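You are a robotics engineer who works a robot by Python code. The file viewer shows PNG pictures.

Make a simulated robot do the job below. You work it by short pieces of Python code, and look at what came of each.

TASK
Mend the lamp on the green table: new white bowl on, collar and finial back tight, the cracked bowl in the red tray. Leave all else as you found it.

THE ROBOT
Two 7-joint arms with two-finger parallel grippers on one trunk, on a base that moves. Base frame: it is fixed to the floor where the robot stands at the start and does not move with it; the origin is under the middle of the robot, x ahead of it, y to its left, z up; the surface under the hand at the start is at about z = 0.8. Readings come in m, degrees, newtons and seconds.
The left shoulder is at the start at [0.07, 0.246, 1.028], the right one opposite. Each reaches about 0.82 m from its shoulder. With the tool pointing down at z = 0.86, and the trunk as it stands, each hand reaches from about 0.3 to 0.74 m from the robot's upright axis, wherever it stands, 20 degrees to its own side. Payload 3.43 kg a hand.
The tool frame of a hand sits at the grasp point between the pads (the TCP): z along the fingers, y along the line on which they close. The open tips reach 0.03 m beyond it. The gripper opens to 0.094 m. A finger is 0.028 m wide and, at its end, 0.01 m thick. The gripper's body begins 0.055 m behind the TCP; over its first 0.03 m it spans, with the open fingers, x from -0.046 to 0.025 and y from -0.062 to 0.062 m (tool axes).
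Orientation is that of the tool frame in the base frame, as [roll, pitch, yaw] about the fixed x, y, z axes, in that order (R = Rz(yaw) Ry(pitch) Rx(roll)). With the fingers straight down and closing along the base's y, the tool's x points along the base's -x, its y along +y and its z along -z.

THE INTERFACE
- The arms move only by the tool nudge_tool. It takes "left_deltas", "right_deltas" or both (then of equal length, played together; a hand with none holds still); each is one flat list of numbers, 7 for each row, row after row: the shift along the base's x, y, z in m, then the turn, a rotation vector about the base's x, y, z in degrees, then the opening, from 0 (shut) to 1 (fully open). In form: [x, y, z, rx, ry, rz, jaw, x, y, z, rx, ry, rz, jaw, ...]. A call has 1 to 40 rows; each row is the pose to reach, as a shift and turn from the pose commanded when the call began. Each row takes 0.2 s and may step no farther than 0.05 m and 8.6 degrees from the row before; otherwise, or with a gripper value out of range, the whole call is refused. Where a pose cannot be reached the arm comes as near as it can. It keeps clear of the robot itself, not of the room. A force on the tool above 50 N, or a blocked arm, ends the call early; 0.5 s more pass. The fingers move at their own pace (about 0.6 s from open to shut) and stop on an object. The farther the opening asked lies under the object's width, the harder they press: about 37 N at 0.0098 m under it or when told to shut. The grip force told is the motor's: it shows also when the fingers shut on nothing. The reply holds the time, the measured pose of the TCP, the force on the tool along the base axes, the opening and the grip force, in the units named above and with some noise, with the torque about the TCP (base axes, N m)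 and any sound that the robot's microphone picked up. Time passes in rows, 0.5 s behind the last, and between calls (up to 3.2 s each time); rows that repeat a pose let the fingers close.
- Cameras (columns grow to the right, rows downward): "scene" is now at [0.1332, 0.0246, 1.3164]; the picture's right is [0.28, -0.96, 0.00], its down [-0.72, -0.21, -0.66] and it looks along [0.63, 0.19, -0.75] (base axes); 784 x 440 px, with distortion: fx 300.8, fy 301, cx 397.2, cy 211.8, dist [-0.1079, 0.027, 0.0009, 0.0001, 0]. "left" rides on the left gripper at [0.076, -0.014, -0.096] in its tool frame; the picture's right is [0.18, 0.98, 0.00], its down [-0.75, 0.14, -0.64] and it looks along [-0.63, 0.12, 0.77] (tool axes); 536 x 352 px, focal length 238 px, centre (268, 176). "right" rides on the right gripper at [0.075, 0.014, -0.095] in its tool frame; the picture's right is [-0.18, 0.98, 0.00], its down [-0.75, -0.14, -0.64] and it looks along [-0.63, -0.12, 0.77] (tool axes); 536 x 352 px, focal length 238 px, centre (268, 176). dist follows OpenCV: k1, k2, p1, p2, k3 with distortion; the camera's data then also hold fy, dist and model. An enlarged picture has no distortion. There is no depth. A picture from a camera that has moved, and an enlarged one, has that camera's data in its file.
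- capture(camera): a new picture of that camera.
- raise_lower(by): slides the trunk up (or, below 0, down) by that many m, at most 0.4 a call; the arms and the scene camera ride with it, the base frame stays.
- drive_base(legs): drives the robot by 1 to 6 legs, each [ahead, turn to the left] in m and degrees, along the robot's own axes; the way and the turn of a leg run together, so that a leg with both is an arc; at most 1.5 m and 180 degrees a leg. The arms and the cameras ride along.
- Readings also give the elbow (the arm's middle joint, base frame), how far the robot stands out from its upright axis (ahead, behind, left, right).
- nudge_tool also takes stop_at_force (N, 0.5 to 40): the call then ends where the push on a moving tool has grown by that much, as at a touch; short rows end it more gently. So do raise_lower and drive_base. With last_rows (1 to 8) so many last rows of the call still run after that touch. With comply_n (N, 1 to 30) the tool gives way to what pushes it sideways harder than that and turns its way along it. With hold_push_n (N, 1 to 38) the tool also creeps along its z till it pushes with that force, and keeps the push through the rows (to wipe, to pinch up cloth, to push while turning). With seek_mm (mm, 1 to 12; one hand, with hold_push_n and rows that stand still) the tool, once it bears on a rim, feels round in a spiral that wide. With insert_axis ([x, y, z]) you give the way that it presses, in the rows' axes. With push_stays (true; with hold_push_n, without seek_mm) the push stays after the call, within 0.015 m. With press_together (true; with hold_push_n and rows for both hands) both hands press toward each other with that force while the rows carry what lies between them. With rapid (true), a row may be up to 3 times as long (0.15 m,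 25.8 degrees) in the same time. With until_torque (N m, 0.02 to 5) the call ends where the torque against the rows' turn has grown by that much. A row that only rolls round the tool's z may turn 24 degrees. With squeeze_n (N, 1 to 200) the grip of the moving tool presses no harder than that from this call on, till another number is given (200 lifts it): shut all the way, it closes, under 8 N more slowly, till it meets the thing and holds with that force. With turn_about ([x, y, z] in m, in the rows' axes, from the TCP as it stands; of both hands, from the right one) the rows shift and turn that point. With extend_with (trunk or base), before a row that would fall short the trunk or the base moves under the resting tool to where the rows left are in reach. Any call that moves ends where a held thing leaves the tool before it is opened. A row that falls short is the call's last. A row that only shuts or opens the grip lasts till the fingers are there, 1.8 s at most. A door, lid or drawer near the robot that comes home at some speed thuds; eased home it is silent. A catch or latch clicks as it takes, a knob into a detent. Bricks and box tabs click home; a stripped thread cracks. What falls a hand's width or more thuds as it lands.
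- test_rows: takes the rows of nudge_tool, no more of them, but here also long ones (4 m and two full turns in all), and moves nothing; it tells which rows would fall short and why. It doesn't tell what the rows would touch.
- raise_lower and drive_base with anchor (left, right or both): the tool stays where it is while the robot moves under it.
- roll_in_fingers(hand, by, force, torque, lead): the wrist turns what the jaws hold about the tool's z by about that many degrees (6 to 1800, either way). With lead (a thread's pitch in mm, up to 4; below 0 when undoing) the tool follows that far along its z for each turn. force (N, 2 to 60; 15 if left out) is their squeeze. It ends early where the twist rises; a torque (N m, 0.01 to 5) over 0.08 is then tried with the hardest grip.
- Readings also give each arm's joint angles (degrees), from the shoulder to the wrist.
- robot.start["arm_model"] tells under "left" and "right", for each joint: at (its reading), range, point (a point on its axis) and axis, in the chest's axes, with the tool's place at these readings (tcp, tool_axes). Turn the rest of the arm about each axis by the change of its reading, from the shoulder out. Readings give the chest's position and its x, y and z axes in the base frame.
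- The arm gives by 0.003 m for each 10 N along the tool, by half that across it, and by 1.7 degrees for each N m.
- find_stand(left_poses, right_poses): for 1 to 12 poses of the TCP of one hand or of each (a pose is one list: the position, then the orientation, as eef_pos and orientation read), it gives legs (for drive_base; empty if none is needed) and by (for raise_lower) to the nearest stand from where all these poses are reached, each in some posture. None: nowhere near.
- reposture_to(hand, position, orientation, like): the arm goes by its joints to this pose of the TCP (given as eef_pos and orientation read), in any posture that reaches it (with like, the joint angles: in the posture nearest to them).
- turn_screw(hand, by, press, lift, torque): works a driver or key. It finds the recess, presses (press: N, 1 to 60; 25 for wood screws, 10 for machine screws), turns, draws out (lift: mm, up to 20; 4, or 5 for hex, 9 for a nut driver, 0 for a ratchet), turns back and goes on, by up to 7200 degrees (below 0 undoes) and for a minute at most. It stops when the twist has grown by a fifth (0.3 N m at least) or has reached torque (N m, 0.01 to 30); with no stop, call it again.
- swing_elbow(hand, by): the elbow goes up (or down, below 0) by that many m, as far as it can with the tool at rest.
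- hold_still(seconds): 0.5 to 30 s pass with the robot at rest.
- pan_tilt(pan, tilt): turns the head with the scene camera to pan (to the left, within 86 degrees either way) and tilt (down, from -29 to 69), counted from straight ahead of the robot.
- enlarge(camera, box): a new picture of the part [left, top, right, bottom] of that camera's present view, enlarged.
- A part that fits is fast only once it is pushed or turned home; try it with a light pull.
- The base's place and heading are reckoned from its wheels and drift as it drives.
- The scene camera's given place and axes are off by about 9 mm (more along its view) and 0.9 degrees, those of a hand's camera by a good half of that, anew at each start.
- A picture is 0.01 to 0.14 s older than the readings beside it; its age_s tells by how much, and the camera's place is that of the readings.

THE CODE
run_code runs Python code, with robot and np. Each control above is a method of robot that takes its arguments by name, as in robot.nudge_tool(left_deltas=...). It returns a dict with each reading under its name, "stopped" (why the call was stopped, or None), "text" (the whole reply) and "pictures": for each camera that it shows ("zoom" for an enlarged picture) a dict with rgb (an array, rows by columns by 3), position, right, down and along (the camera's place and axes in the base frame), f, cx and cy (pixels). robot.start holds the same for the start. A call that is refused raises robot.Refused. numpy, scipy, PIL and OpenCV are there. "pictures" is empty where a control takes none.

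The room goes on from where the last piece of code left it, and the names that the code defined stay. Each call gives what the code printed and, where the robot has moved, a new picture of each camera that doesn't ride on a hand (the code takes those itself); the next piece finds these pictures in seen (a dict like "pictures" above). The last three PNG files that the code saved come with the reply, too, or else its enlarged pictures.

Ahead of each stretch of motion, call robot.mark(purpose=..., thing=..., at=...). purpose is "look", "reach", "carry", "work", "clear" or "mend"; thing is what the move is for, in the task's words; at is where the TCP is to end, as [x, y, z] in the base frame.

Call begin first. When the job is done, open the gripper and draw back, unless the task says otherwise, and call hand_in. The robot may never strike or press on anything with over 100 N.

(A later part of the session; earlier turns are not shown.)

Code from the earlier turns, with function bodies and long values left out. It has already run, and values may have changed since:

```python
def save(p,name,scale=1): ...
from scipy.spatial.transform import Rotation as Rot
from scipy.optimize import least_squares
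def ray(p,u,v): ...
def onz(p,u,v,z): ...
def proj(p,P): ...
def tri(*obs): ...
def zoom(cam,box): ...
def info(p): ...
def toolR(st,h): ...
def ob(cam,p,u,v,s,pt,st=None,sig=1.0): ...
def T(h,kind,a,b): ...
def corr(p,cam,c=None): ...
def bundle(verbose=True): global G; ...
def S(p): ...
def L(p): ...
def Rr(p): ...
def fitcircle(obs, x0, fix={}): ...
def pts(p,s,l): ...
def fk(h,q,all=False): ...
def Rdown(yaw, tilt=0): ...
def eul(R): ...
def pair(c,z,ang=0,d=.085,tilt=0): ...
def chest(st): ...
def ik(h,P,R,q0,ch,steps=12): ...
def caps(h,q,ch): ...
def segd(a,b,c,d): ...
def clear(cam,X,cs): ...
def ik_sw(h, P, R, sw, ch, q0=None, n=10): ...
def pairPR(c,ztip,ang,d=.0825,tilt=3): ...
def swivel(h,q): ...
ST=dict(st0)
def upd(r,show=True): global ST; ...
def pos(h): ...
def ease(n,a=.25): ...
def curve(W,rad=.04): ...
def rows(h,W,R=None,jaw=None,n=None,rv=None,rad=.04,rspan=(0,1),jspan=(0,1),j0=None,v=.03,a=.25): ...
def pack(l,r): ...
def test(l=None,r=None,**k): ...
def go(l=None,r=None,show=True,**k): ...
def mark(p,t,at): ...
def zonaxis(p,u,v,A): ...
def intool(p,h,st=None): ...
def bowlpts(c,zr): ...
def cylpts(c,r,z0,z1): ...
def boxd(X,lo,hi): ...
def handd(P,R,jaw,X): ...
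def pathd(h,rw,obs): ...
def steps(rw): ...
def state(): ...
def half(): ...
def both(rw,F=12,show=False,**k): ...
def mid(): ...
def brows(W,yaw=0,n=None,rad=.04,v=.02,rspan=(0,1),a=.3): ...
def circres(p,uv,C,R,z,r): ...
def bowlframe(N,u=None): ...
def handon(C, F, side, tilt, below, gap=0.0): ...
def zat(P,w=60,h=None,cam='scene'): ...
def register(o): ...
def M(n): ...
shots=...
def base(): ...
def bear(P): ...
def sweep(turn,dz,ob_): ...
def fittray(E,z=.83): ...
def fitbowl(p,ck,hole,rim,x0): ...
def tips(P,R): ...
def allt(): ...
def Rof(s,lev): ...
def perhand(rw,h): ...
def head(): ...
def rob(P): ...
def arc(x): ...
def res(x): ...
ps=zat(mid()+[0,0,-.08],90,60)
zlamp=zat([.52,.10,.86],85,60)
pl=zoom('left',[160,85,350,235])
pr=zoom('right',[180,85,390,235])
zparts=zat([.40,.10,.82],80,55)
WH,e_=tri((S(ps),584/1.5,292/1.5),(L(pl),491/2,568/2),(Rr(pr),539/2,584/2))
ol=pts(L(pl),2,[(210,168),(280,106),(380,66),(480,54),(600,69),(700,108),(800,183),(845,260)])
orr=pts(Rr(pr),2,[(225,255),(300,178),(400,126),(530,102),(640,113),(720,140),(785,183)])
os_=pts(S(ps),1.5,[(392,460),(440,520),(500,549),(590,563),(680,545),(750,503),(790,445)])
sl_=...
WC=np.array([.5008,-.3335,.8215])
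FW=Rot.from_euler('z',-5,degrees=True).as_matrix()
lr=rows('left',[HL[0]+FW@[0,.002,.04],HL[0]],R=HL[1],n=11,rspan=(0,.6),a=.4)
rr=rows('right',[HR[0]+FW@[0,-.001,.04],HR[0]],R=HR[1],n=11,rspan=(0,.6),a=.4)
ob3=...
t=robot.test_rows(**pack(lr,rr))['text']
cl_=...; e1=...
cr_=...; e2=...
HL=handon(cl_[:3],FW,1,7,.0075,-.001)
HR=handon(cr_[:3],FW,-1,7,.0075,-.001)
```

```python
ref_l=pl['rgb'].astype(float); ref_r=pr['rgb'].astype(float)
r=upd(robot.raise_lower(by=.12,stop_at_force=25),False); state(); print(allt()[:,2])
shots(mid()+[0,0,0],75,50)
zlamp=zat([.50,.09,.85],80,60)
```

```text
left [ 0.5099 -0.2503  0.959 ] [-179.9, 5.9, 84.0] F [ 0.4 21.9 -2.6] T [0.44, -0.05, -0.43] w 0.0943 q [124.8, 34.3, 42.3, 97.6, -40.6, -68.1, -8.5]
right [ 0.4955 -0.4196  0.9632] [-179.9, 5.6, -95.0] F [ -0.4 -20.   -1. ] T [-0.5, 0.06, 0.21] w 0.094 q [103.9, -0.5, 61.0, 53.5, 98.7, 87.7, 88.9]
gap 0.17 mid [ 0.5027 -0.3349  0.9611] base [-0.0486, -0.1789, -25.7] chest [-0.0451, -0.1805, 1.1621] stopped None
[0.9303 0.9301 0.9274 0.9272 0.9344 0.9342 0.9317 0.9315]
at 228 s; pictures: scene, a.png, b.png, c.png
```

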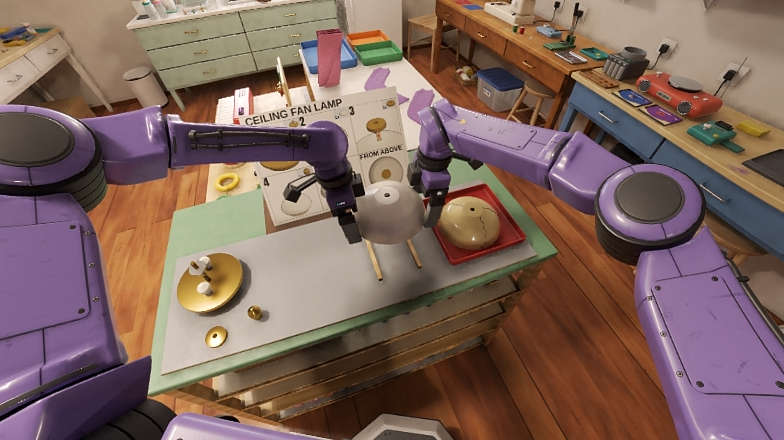

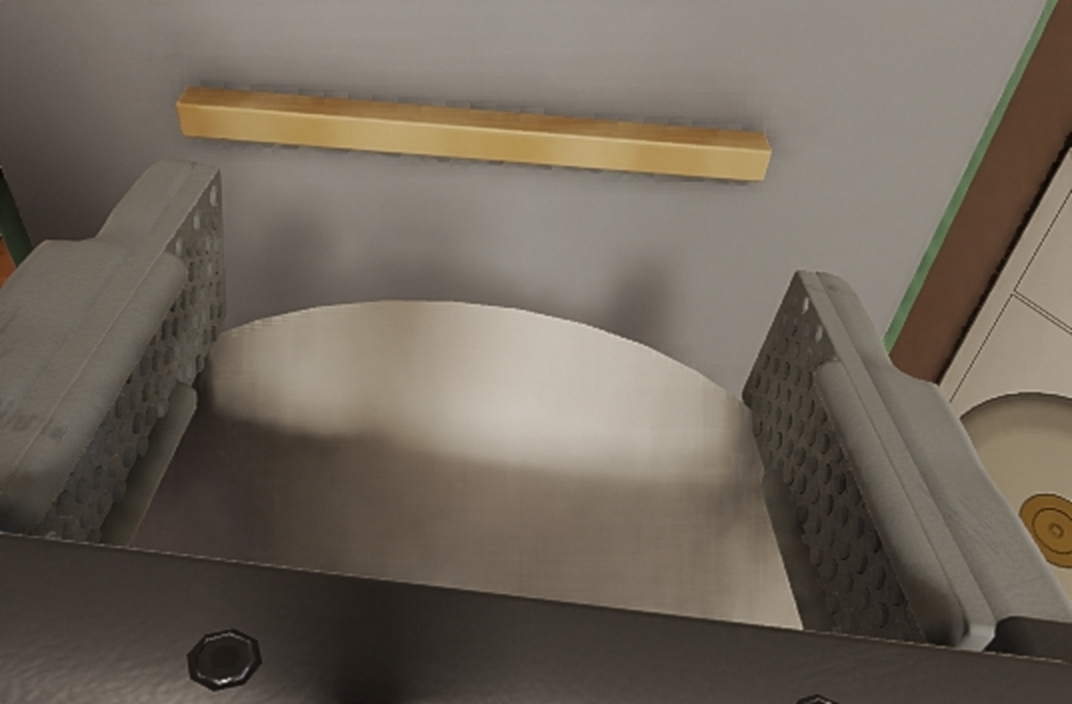

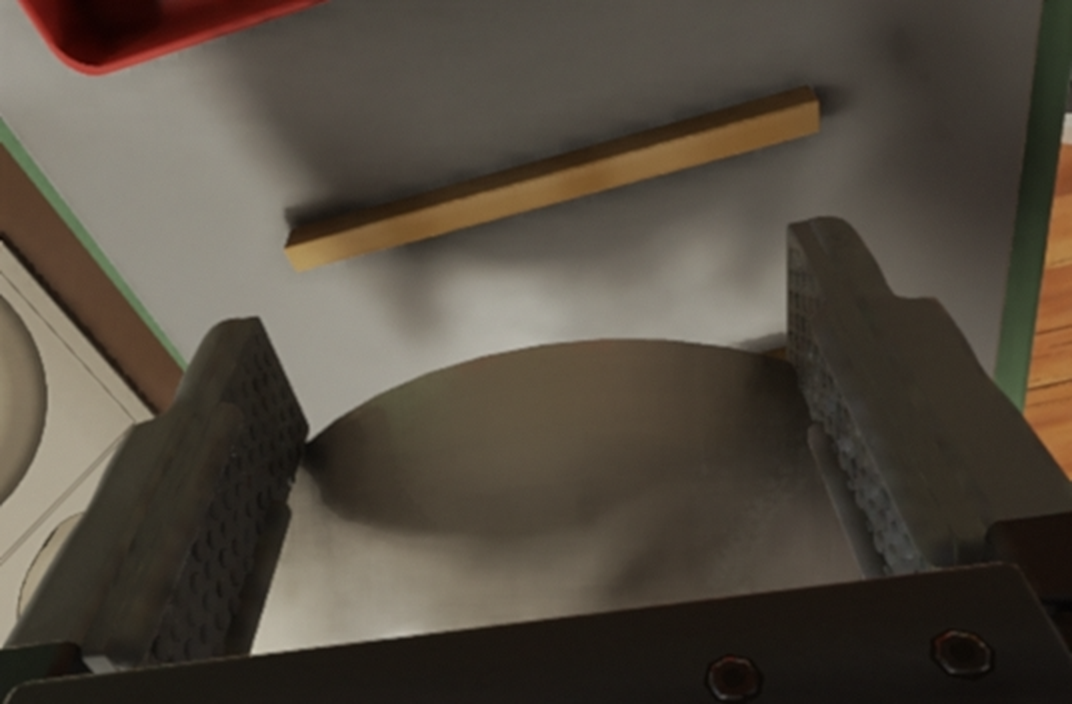

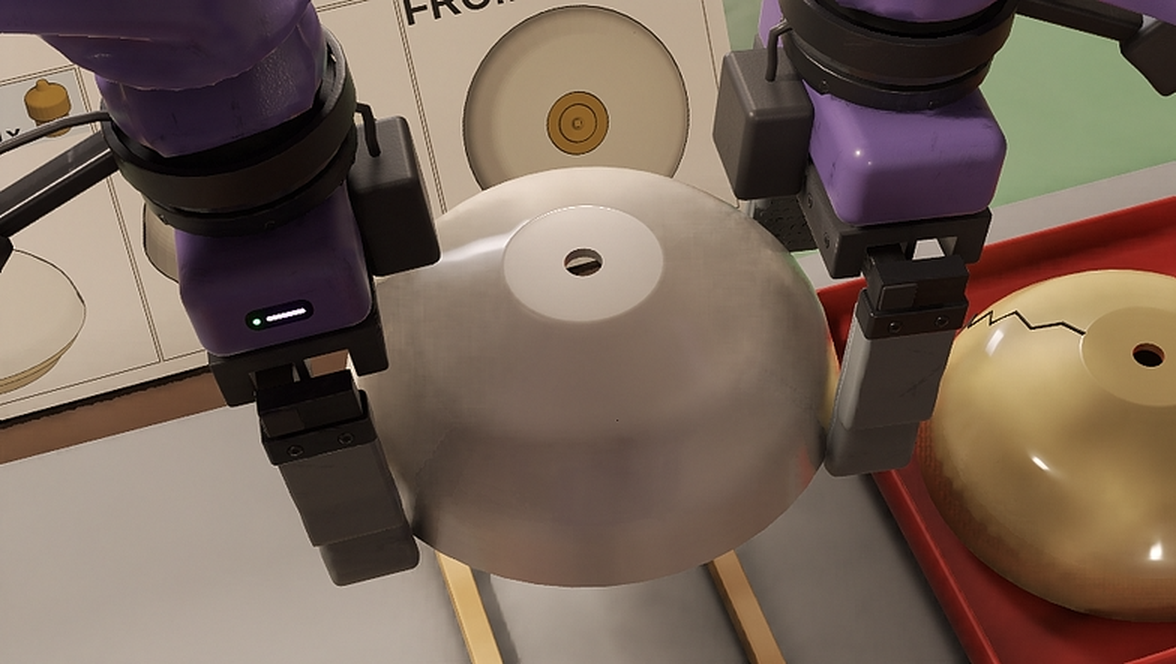

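```python
STEM=np.array([.527,.108,.915])
cr=Rot.from_euler('z',-head(),degrees=True).apply(mid()+[-.001,.002,0]-base()); cr[2]=0
def res(x): return (base()+Rot.from_euler('z',head()+x[0],degrees=True).apply(cr+[x[1],0,0])-STEM)[:2]
s=least_squares(res,[40,.07]); Bn=base()+Rot.from_euler('z',head()+s.x[0],degrees=True).apply([s.x[1],0,0]); print(cr,s.x,Bn)
edge=np.array([M([.3166+(.2527-y)*.0585,y,.78]) for y in np.linspace(-.5,.25,50)]); dmin=np.linalg.norm(edge[:,:2]-Bn[:2],axis=1).min(); print('axis to table edge',dmin)
sheet=np.array([M('shBL')+(M('shBR')-M('shBL'))*u+(M('shTL')-M('shBL'))*v for u in np.linspace(0,1,40) for v in np.linspace(0,1,30)])
sw=sweep(s.x[0],0,dict(sheet=sheet,stem=cylpts(STEM,.006,.89,.915))); print(sw)
if dmin>.30 and sw['sheet']>.03:
    mark('carry','new white bowl',(.475,.175,.86))
    r=upd(robot.drive_base(legs=[[0,round(float(s.x[0]),2)],[round(float(s.x[1]),4),0]],stop_at_force=30),False); state(); print(allt()[:,2])
    shots(mid()+[0,0,-.06],85,65)
    zparts=zat([.39,.10,.82],75,45)
```

```text
[0.5627 0.0998 0.    ] [43.2634  0.0727] [ 0.0207 -0.157   0.    ]
axis to table edge 0.30851012922499926
{'sheet': np.float64(0.116), 'stem': np.float64(0.021)}
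left [0.4666 0.1848 0.9596] [-180.0, 5.8, 128.7] F [-15.7  14.7  -0.8] T [0.35, 0.31, -0.48] w 0.0943 q [124.9, 34.2, 42.3, 97.6, -40.5, -68.1, -8.5]
right [0.574  0.0546 0.9628] [-179.9, 5.6, -50.3] F [ 15.7 -15.4  -1.5] T [-0.35, -0.33, 0.17] w 0.094 q [104.0, -0.3, 61.0, 53.7, 98.7, 87.7, 89.0]
gap 0.1688 mid [0.5203 0.1197 0.9612] base [0.02, -0.1554, 18.9] chest [0.0215, -0.1575, 1.161] stopped None
[0.9308 0.9308 0.928  0.928  0.934  0.9338 0.9313 0.9311]
at 241 s; pictures: scene, a.png, b.png, c.png
```

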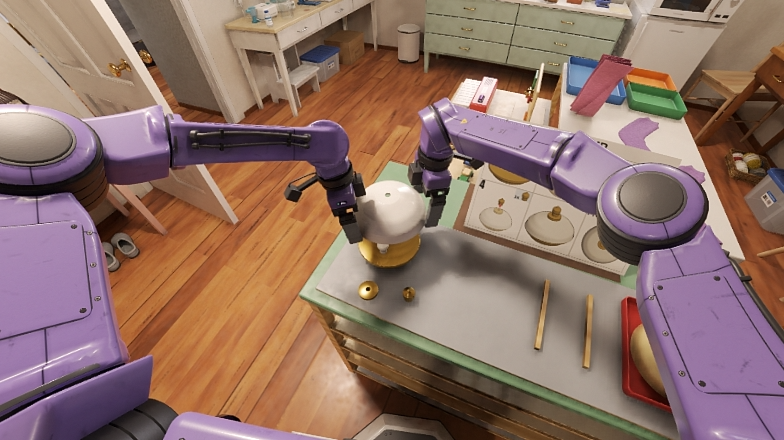

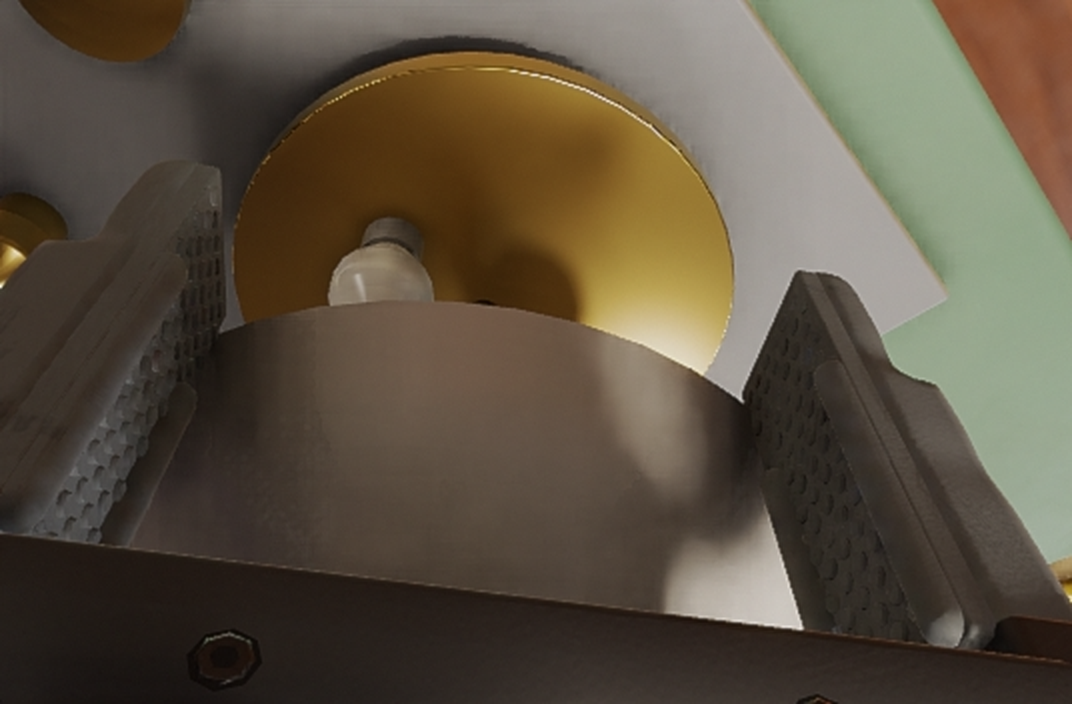

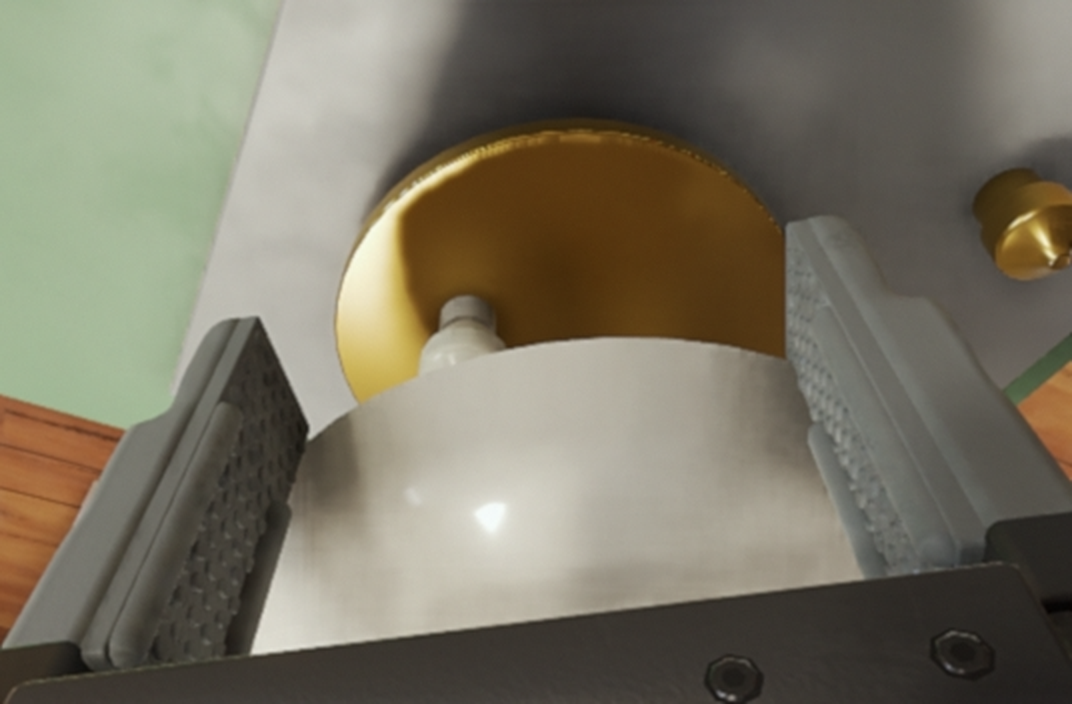

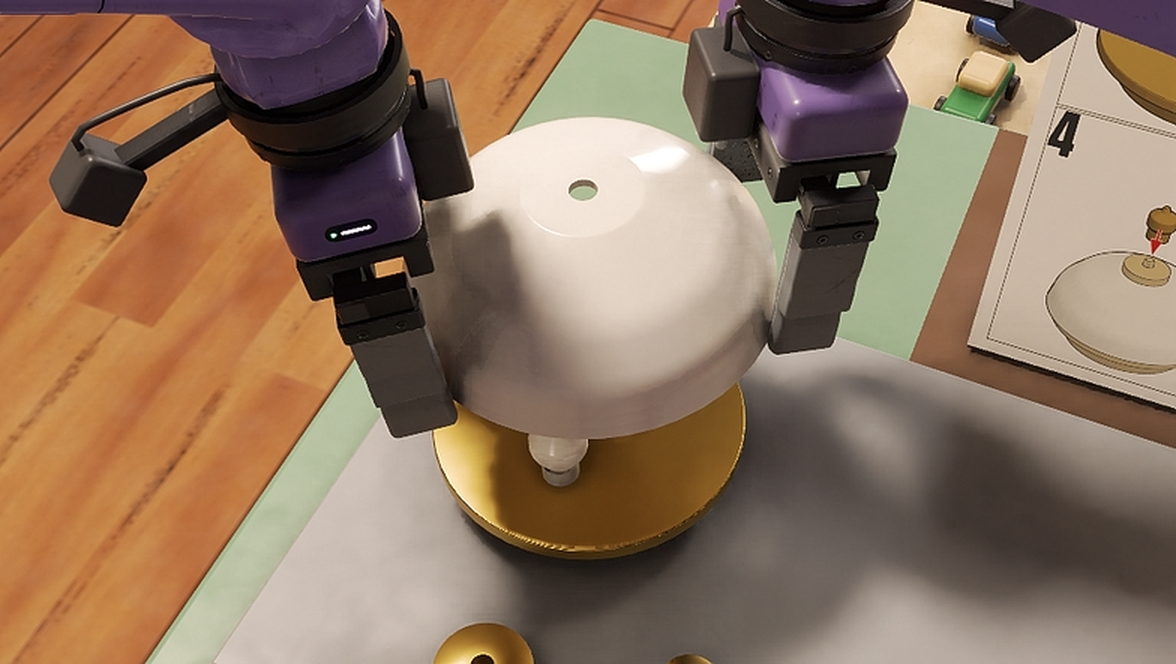

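```python
pS=pts(S(ps),1.5,[(434,440),(450,485),(490,524),(540,544),(600,549),(660,533),(715,491),(742,445),(744,400)])
pLl=pts(L(pl),2,[(233,260),(247,190),(290,130),(370,84),(470,68),(570,84),(660,134),(715,200),(733,275),(722,345)])
pRr=pts(Rr(pr),2,[(336,330),(347,270),(400,201),(480,152),(580,133),(680,153),(750,200)])
cs=[]
for n,o in (('s',pS),('l',pLl),('r',pRr)):
    c,e_=fitcircle(o,[.52,.12,.835,.0776],{2:.835}); cs.append(c); print(n,c,e_)
print('hole',onz(S(ps),583/1.5,190/1.5,mid()[2]+.0368),mid())
if np.linalg.norm(cs[0][:2]-mid()[:2])<.016:
    r=upd(robot.raise_lower(by=-.07,stop_at_force=15),False); state(); print(allt()[:,2])
    shots(mid()+[0,0,-.03],70,48)
```

```text
s [0.521  0.1245 0.835  0.0779] 0.0008147366552868629
l [0.5219 0.1217 0.835  0.0784] 0.0004514189822078102
r [0.5163 0.1263 0.835  0.0769] 0.0006630770473006475
hole [0.5193 0.1195 0.998 ] [0.5203 0.1197 0.9612]
left [0.4656 0.1839 0.8912] [-180.0, 5.8, 128.8] F [-14.8  12.9  -1.9] T [0.38, 0.33, -0.53] w 0.0943 q [124.9, 34.3, 42.3, 97.7, -40.6, -68.1, -8.4]
right [0.5744 0.0553 0.8913] [-179.9, 5.6, -50.1] F [ 15.5 -14.8  -1.9] T [-0.37, -0.36, 0.16] w 0.094 q [103.9, -0.3, 61.2, 53.8, 98.5, 87.8, 89.0]
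gap 0.1685 mid [0.52   0.1196 0.8912] base [0.0199, -0.1554, 18.9] chest [0.0209, -0.157, 1.0925] stopped None
[0.8624 0.8624 0.8596 0.8596 0.8625 0.8623 0.8598 0.8596]
at 245 s; pictures: scene, a.png, b.png, c.png
```

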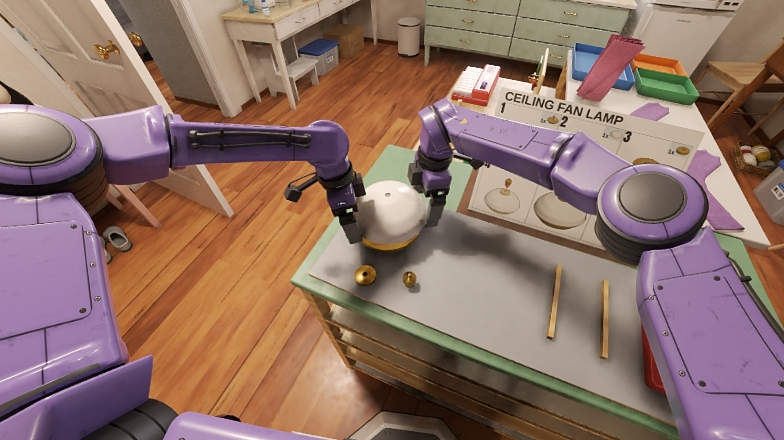

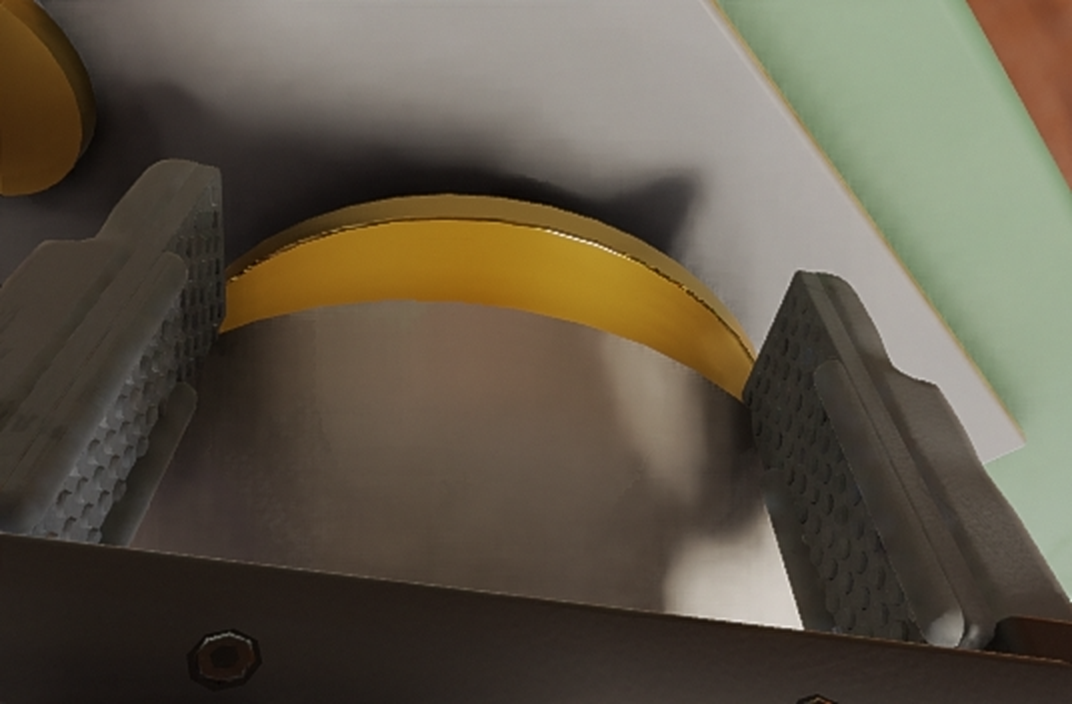

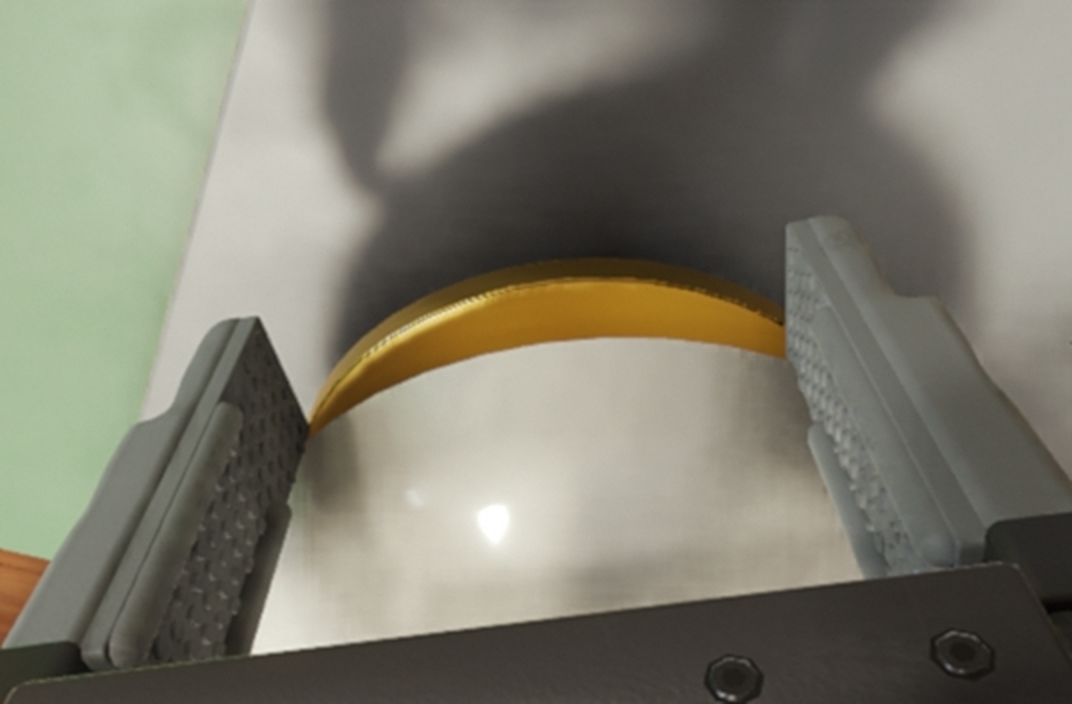

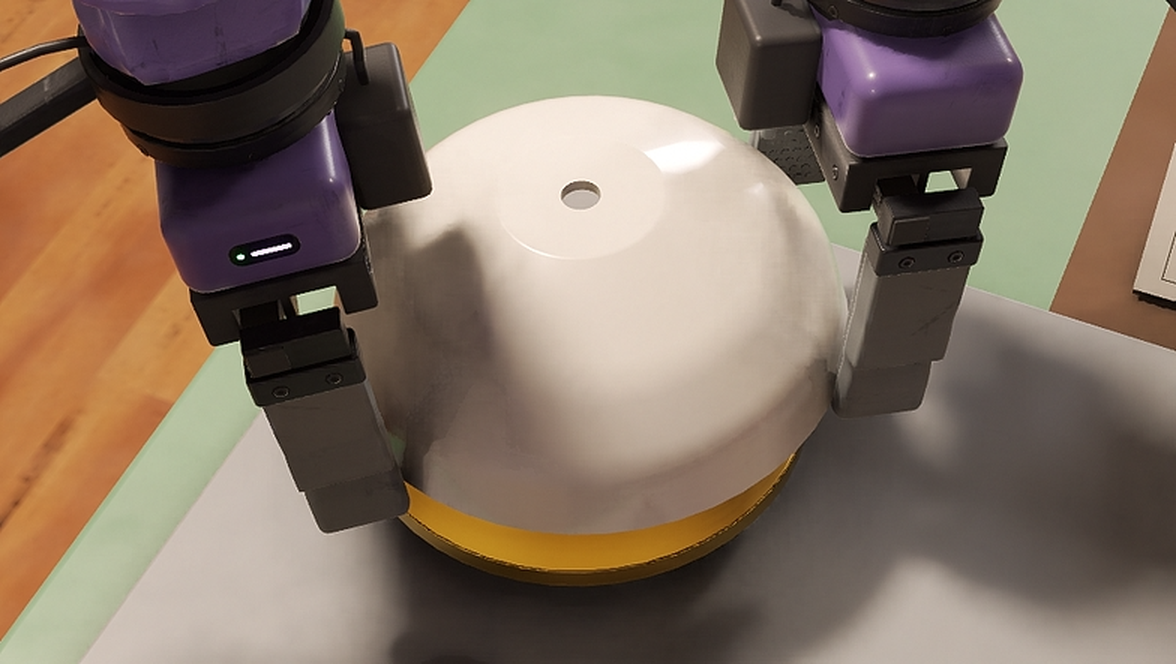

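```python
pS=pts(S(ps),1.5,[(420,522),(480,555),(570,573),(650,566),(720,537),(770,490)])
pLl=pts(L(pl),2,[(235,277),(300,243),(380,224),(470,220),(570,237),(660,279),(735,346)])
pRr=pts(Rr(pr),2,[(335,386),(400,333),(480,296),(580,278),(680,286),(770,319)])
for n,o in (('s',pS),('l',pLl),('r',pRr)): print(n,fitcircle(o,[.52,.12,.835,.0776],{2:.836,3:.0776}))
rL=pts(L(pl),2,[(235,327),(300,310),(400,300),(490,305),(580,323),(670,357),(735,394)])
rR=pts(Rr(pr),2,[(320,431),(380,393),(460,362),(600,337),(680,340),(770,352)])
rS=pts(S(ps),1.5,[(430,497),(500,526),(580,535),(660,526),(730,499),(790,457)])
for n,o in (('s',rS),('l',rL),('r',rR)): print('rim',n,fitcircle(o,[.52,.12,.835,.084],{2:mid()[2]-.0214,3:.084}))
print('hole',onz(S(ps),580/1.5,195/1.5,mid()[2]+.0368))
zparts=zat([.38,.11,.82],70,40); save(zparts,'a.png',1.5)
zh=zat([.52,.12,.925],25,14); save(zh,'b.png',1.5)
```

```text
s (array([0.5195, 0.1222, 0.836 , 0.0776]), np.float64(0.0010621235357051728))
l (array([0.519 , 0.1213, 0.836 , 0.0776]), np.float64(0.00036963632744059505))
r (array([0.5159, 0.1257, 0.836 , 0.0776]), np.float64(0.00043157330704832186))
rim s (array([0.5183, 0.1186, 0.8699, 0.084 ]), np.float64(0.00023260537783285906))
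rim l (array([0.5187, 0.1206, 0.8699, 0.084 ]), np.float64(0.00015598324932379615))
rim r (array([0.5172, 0.1207, 0.8699, 0.084 ]), np.float64(0.0003725986721304364))
hole [0.5193 0.1197 0.9281]
at 245 s; pictures: a.png, b.png
```

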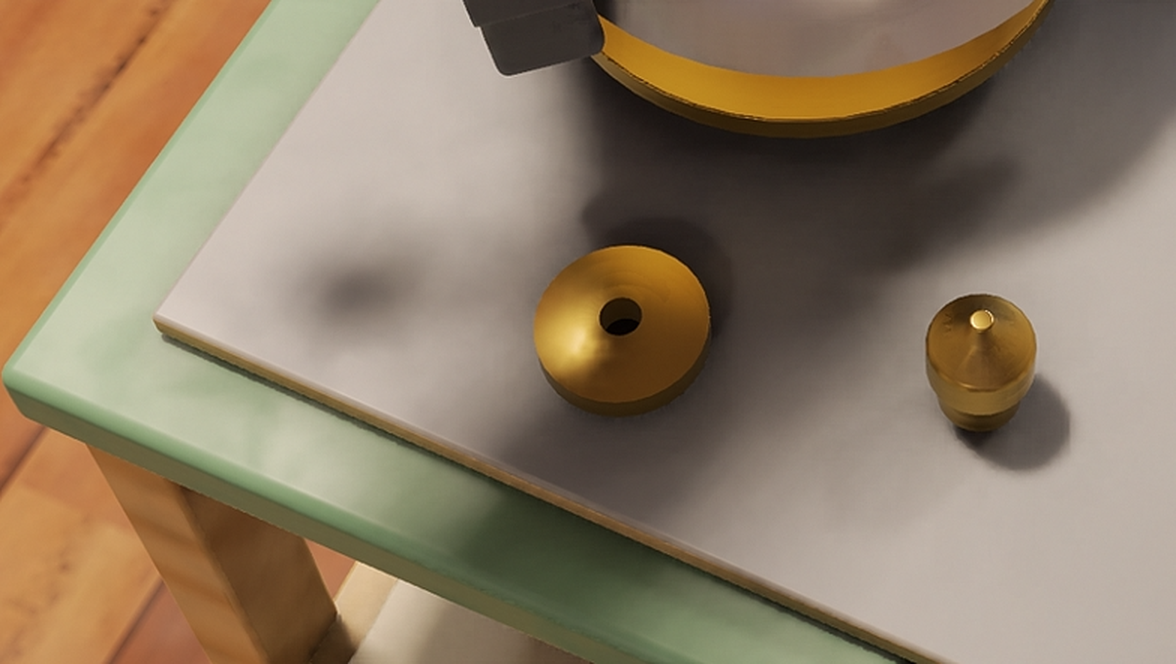

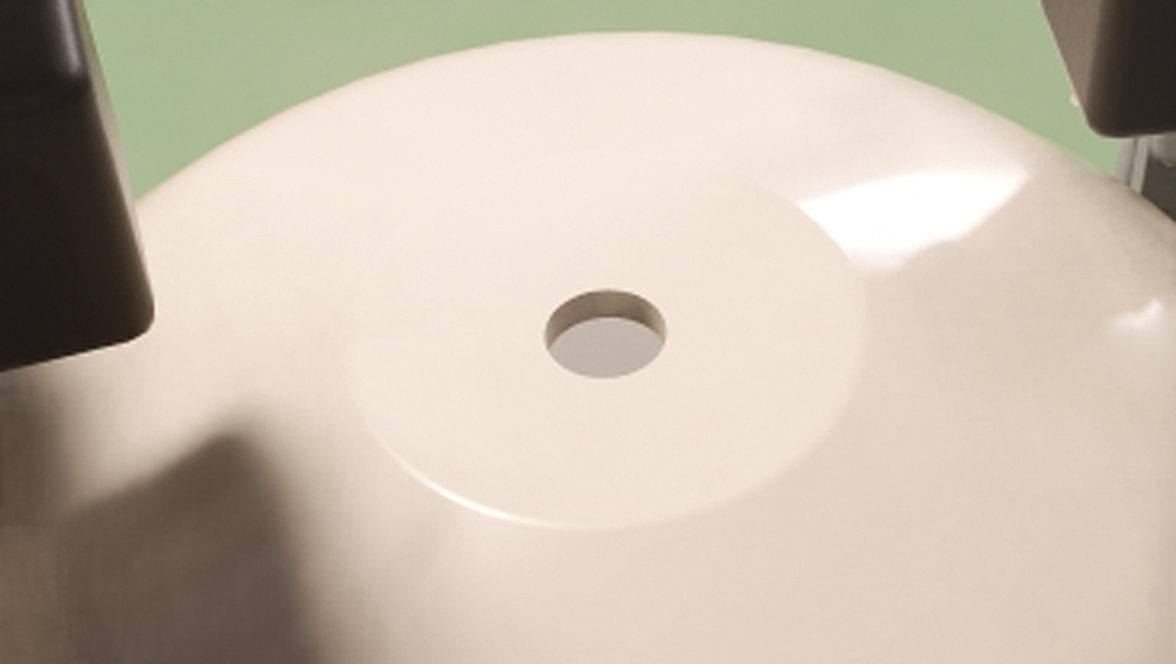

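```python
MR,Mt=register(dict(fin=(S(zparts),981/1.5,319/1.5),col=(S(zparts),620/1.5,316/1.5),bNL=(S(zparts),154/1.5,320/1.5)))
Hn=onz(S(zh),605.5/1.5,333.5/1.5,mid()[2]+.0368); print(M('stem'),Hn)
d=np.mean([M('stem')[:2]-[.0003,.0003]-Hn[:2],[-.001,.0027],np.array([.5198,.123])-Hn[:2]],0); print(d)
mark('carry','new white bowl',pos('left')+[d[0],d[1],-.031])
m=mid(); r=both(brows([m+[d[0],d[1],-.003],m+[d[0],d[1],-.007]],n=7,rad=.003),F=22)
zh=zat([.52,.12,.925],25,14); save(zh,'b.png',1.5); print(proj(S(zh),M('stem'))*1.5,mid()[2]+.0368)
```

```text
rot 0.3930398780557134 t [-0.0105 -0.0004  0.    ] res mm [[0.1, -0.1], [-0.1, -0.2], [-0.0, 0.3]]
[0.5191 0.1242 0.915 ] [0.5193 0.1195 0.9281]
[-0.0003  0.0035]
left [0.4655 0.1889 0.8825] [-180.0, 5.8, 128.8] F [-15.8  15.7  -1.8] T [0.34, 0.34, -0.43] w 0.0943 q [124.2, 34.4, 41.8, 97.4, -41.3, -67.2, -9.0]
right [0.5737 0.0585 0.8852] [-179.9, 5.5, -50.1] F [ 15.4 -16.6  -0.6] T [-0.4, -0.33, 0.12] w 0.094 q [102.8, -1.3, 61.0, 52.3, 98.3, 87.4, 88.9]
gap 0.1695 mid [0.5196 0.1237 0.8839] base [0.0199, -0.1554, 18.9] chest [0.0209, -0.157, 1.0925] stopped None
[[569.4611 410.4186]] 0.92065
at 248 s; pictures: scene, b.png
```

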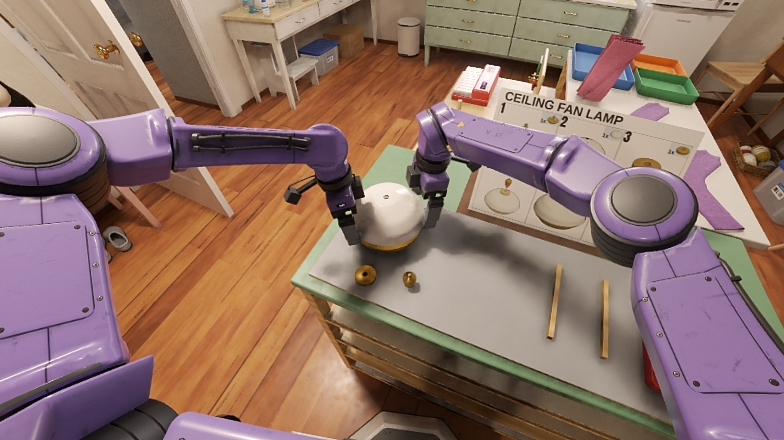

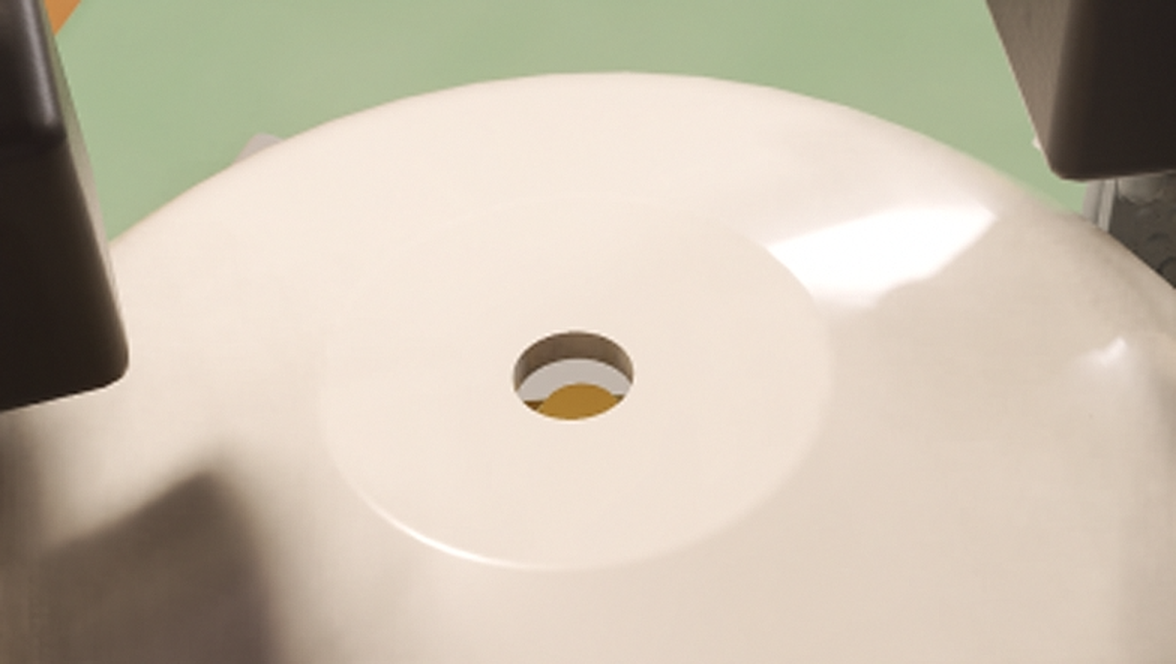

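```python
Hn=onz(S(zh),573.5/1.5,375.5/1.5,.9207); Sn=onz(S(zh),579/1.5,411/1.5,.915); d=(Sn-Hn)[:2]; print(Hn,Sn,d)
m=mid(); r=both(brows([m+[d[0],d[1],-.002],m+[d[0],d[1],-.009]],n=7,rad=.002),F=22)
zh=zat([.52,.12,.925],25,14); save(zh,'b.png',1.5); print(mid()[2]+.0368)
```

```text
[0.519  0.1234 0.9207] [0.5195 0.1233 0.915 ] [ 0.0005 -0.0001]
left [0.4658 0.1885 0.8736] [-180.0, 5.8, 128.8] F [-15.   16.2  -2.6] T [0.39, 0.4, -0.46] w 0.0943 q [123.1, 33.9, 41.5, 97.0, -42.1, -66.0, -9.5]
right [0.5746 0.0591 0.8764] [-179.9, 5.6, -50.1] F [ 15.5 -15.6  -2. ] T [-0.36, -0.34, 0.19] w 0.094 q [101.8, -1.4, 60.9, 51.9, 98.2, 86.7, 89.1]
gap 0.1691 mid [0.5202 0.1238 0.875 ] base [0.0199, -0.1554, 18.9] chest [0.0209, -0.1569, 1.0925] stopped None
0.9117999999999999
at 249 s; pictures: scene, b.png
```

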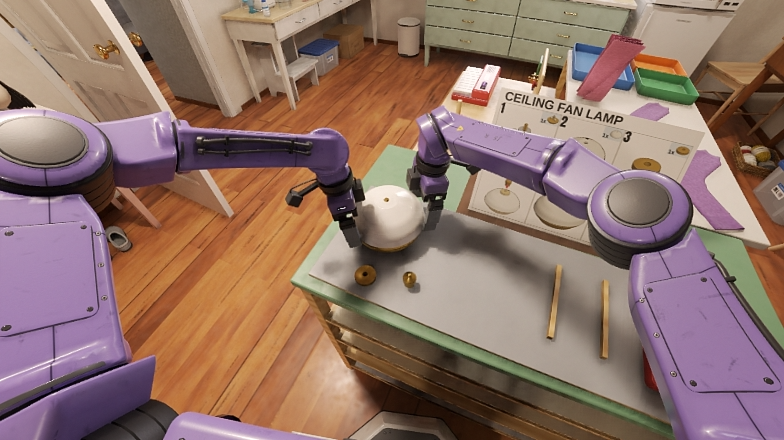

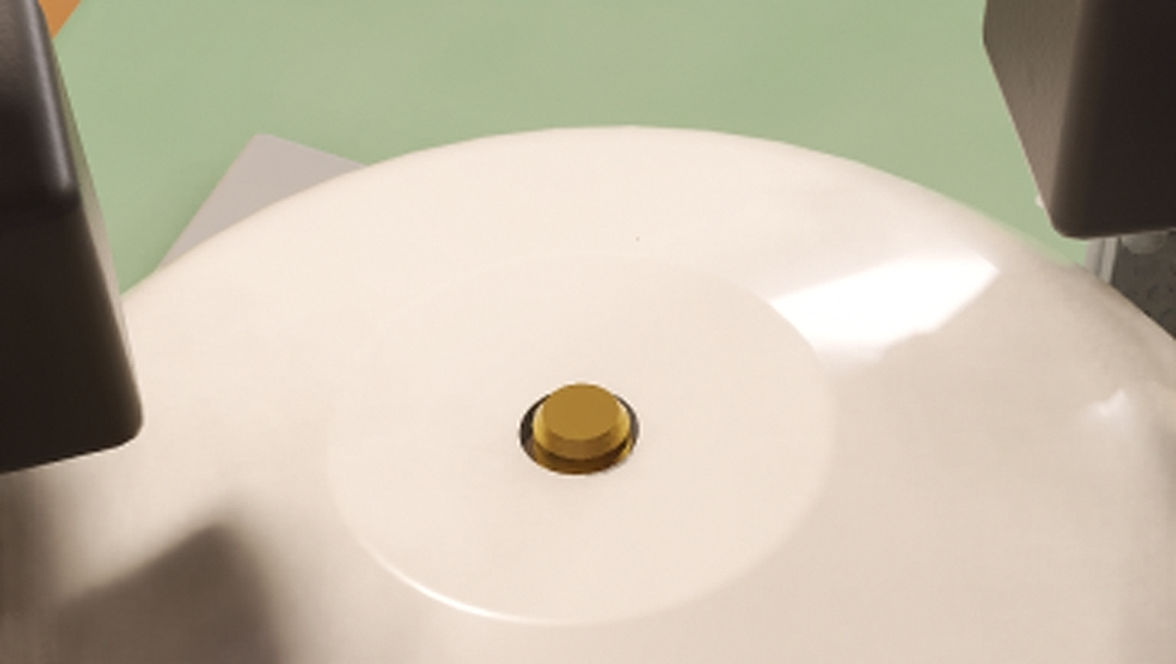

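```python
m=mid(); r=both(brows([m+[0,0,-.0158]],n=8),F=18)
print(mid()[2]+.0368,allt()[:,2])
shots([.52,.123,.86],70,48)
zh=zat([.52,.123,.90],25,14); save(zh,'b.png',1.5)
```

```text
left [0.4648 0.1885 0.8592] [180.0, 6.2, 128.8] F [-13.2  13.    1.2] T [0.26, 0.24, -0.48] w 0.0944 q [121.7, 33.7, 40.9, 96.9, -43.5, -63.7, -10.0]
right [0.5736 0.0577 0.8615] [-179.9, 5.9, -50.2] F [ 13.1 -12.9   1.1] T [-0.28, -0.26, 0.12] w 0.0941 q [100.1, -1.5, 60.8, 51.6, 98.0, 85.1, 89.6]
gap 0.1702 mid [0.5192 0.1231 0.8603] base [0.0199, -0.1554, 18.9] chest [0.0205, -0.1576, 1.0926] stopped None
0.8971499999999999 [0.8305 0.8305 0.8275 0.8275 0.8328 0.8326 0.8299 0.8297]
at 251 s; pictures: scene, a.png, c.png, b.png
```

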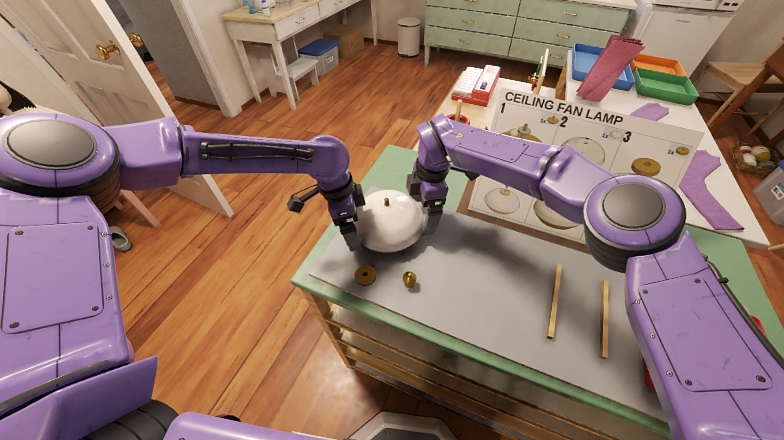

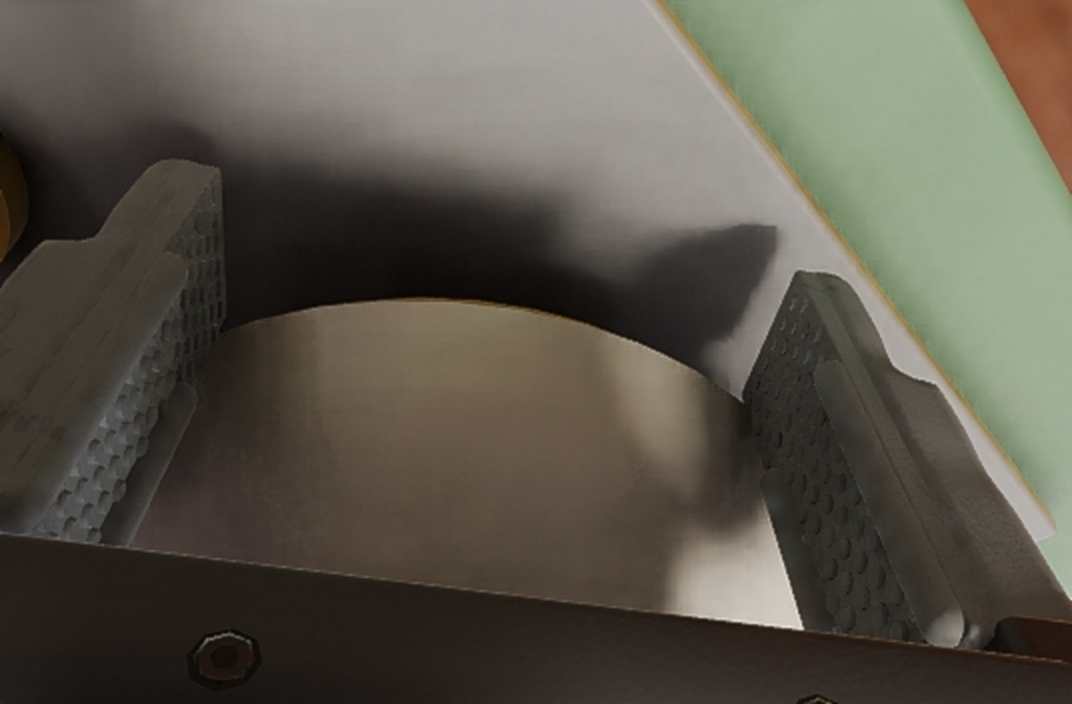

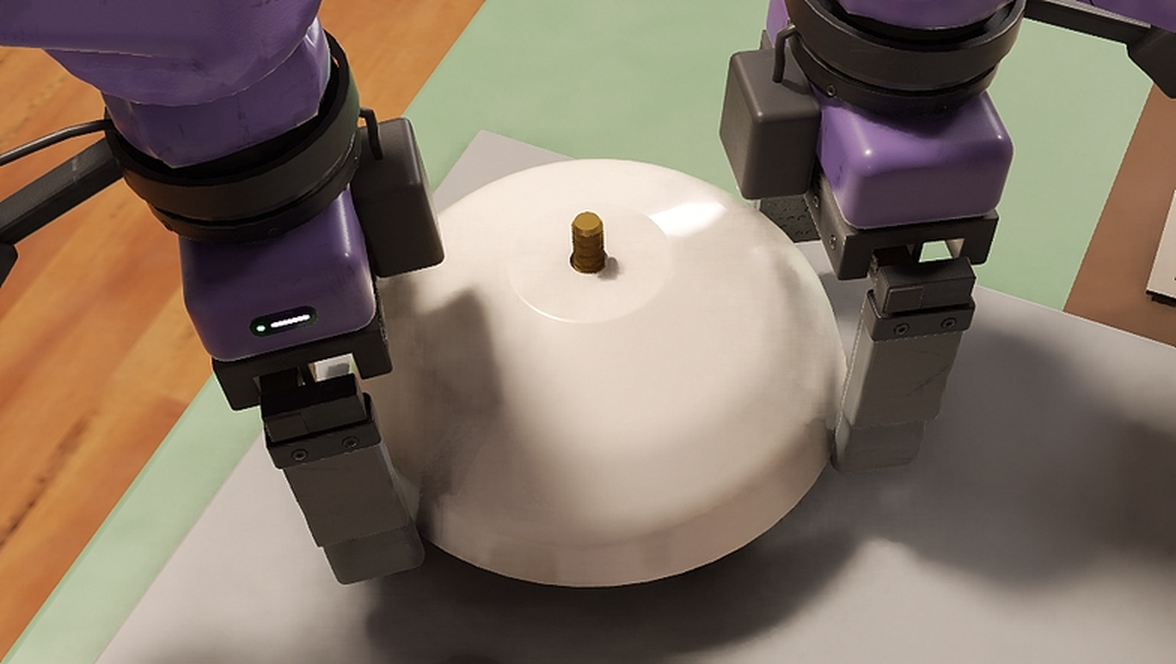

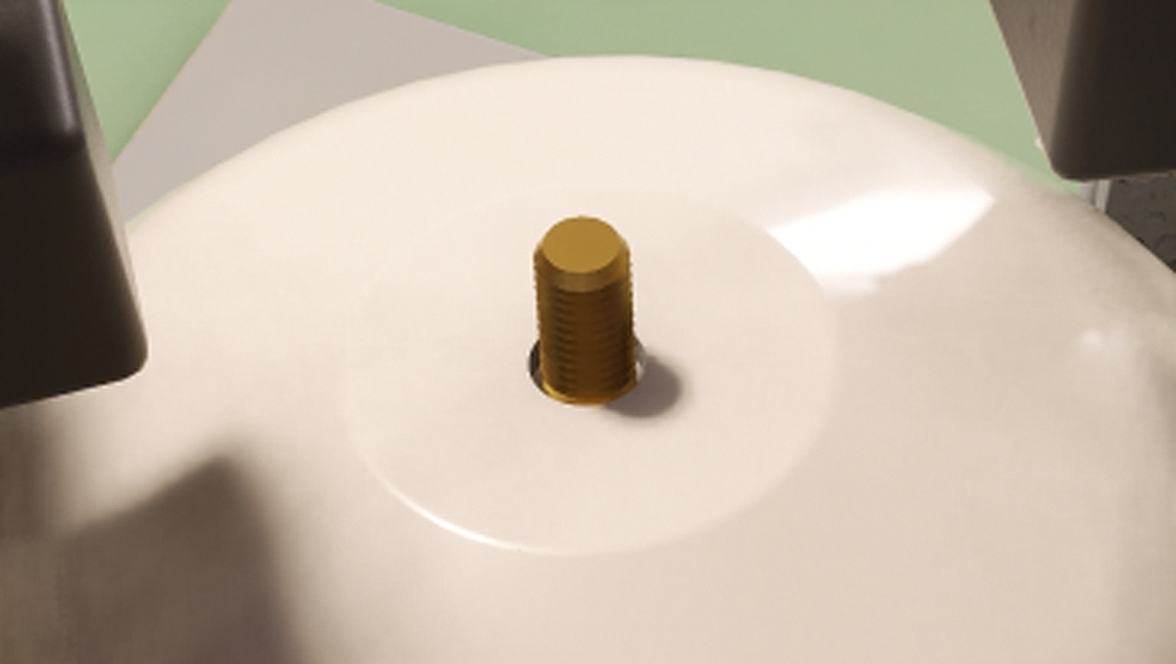

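```python
U=pos('left')-pos('right'); U[2]=0; U/=np.linalg.norm(U)
mark('clear','new white bowl',pos('left')+U*.012)
e=ease(8,.4)
r=go(np.array([[*(U*.017*s),0,0,0,1] for s in e]),np.array([[*(-U*.017*s),0,0,0,1] for s in e]),show=False); state()
zh=zat([.52,.123,.90],25,14); save(zh,'b.png',1.5)
COL=M('col'); FIN=M('fin'); print(COL,FIN)
PROF=np.array([(0,.0582),(.0255,.0582),(.064,.040),(.0795,.021),(.084,0),(.078,-.01)])
ob4=dict(lamp=bowlpts((.5195,.1233),.839),finial=cylpts(FIN,.014,.81,.846),collar=cylpts(COL,.023,.808,.818))
p=pos('left')
lr=rows('left',[p+U*.03+[-.015,0,.025],(COL[0]-.002,COL[1],.89),(COL[0],COL[1],.8405)],R=Rdown(190),jaw=.66,n=17,rad=[.02,.03],rspan=(.05,.8),jspan=(.1,.7))
rr=rows('right',[pos('right')-U*.025+[0,-.01,.01],(.54,-.14,.91)],R=Rdown(-65,5),n=17)
print(pathd('left',lr,ob4),pathd('right',rr,ob4),steps(lr)); t=robot.test_rows(**pack(lr,rr))['text']; print(t)
if t.startswith('every') and steps(lr)[1]<8.5 and min(pathd('left',lr,ob4).values())>.004:
    mark('reach','collar',(COL[0],COL[1],.8405))
    r=go(lr,rr,show=False); state()
    zl=zoom('left',[150,60,390,220]); save(zl,'a.png',2)
```

```text
left [0.4586 0.1966 0.8594] [179.7, 7.2, 129.6] F [ 0.8 -1.1  0.3] T [0.0, -0.02, 0.01] w 0.0939 q [122.8, 36.1, 39.8, 98.9, -44.6, -62.2, -10.4]
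right [0.579  0.0482 0.8606] [179.7, 6.9, -50.1] F [ 0.1  0.6 -1.3] T [0.04, -0.02, 0.0] w 0.094 q [100.0, 0.5, 61.0, 52.8, 98.4, 84.9, 88.6]
gap 0.1911 mid [0.5188 0.1224 0.86  ] base [0.0199, -0.1554, 18.9] chest [0.0209, -0.1576, 1.0925] stopped None
[0.3855 0.1082 0.8185] [0.4125 0.0176 0.8455]
{'lamp': 0.0086, 'finial': 0.033, 'collar': 0.008} {'lamp': 0.0082, 'finial': 0.0956, 'collar': 0.1405} (np.float64(0.0148), np.float64(6.12))
every row is in reach
left [0.3845 0.1087 0.8416] [-180.0, -0.2, -169.9] F [-0.9  0.1  0.7] T [0.0, 0.01, 0.03] w 0.0627 q [136.7, 14.3, 27.6, 116.0, -37.6, -45.1, 57.5]
right [ 0.539  -0.139   0.9087] [179.9, 5.0, -65.2] F [ 0.3 -0.6  0.4] T [0.04, -0.02, 0.03] w 0.094 q [120.2, 38.8, 54.7, 103.3, 91.2, 79.6, 113.9]
gap 0.2995 mid [ 0.4617 -0.0152  0.8751] base [0.0199, -0.1554, 18.9] chest [0.021, -0.1577, 1.0923] stopped None
at 257 s; pictures: scene, b.png, a.png
```

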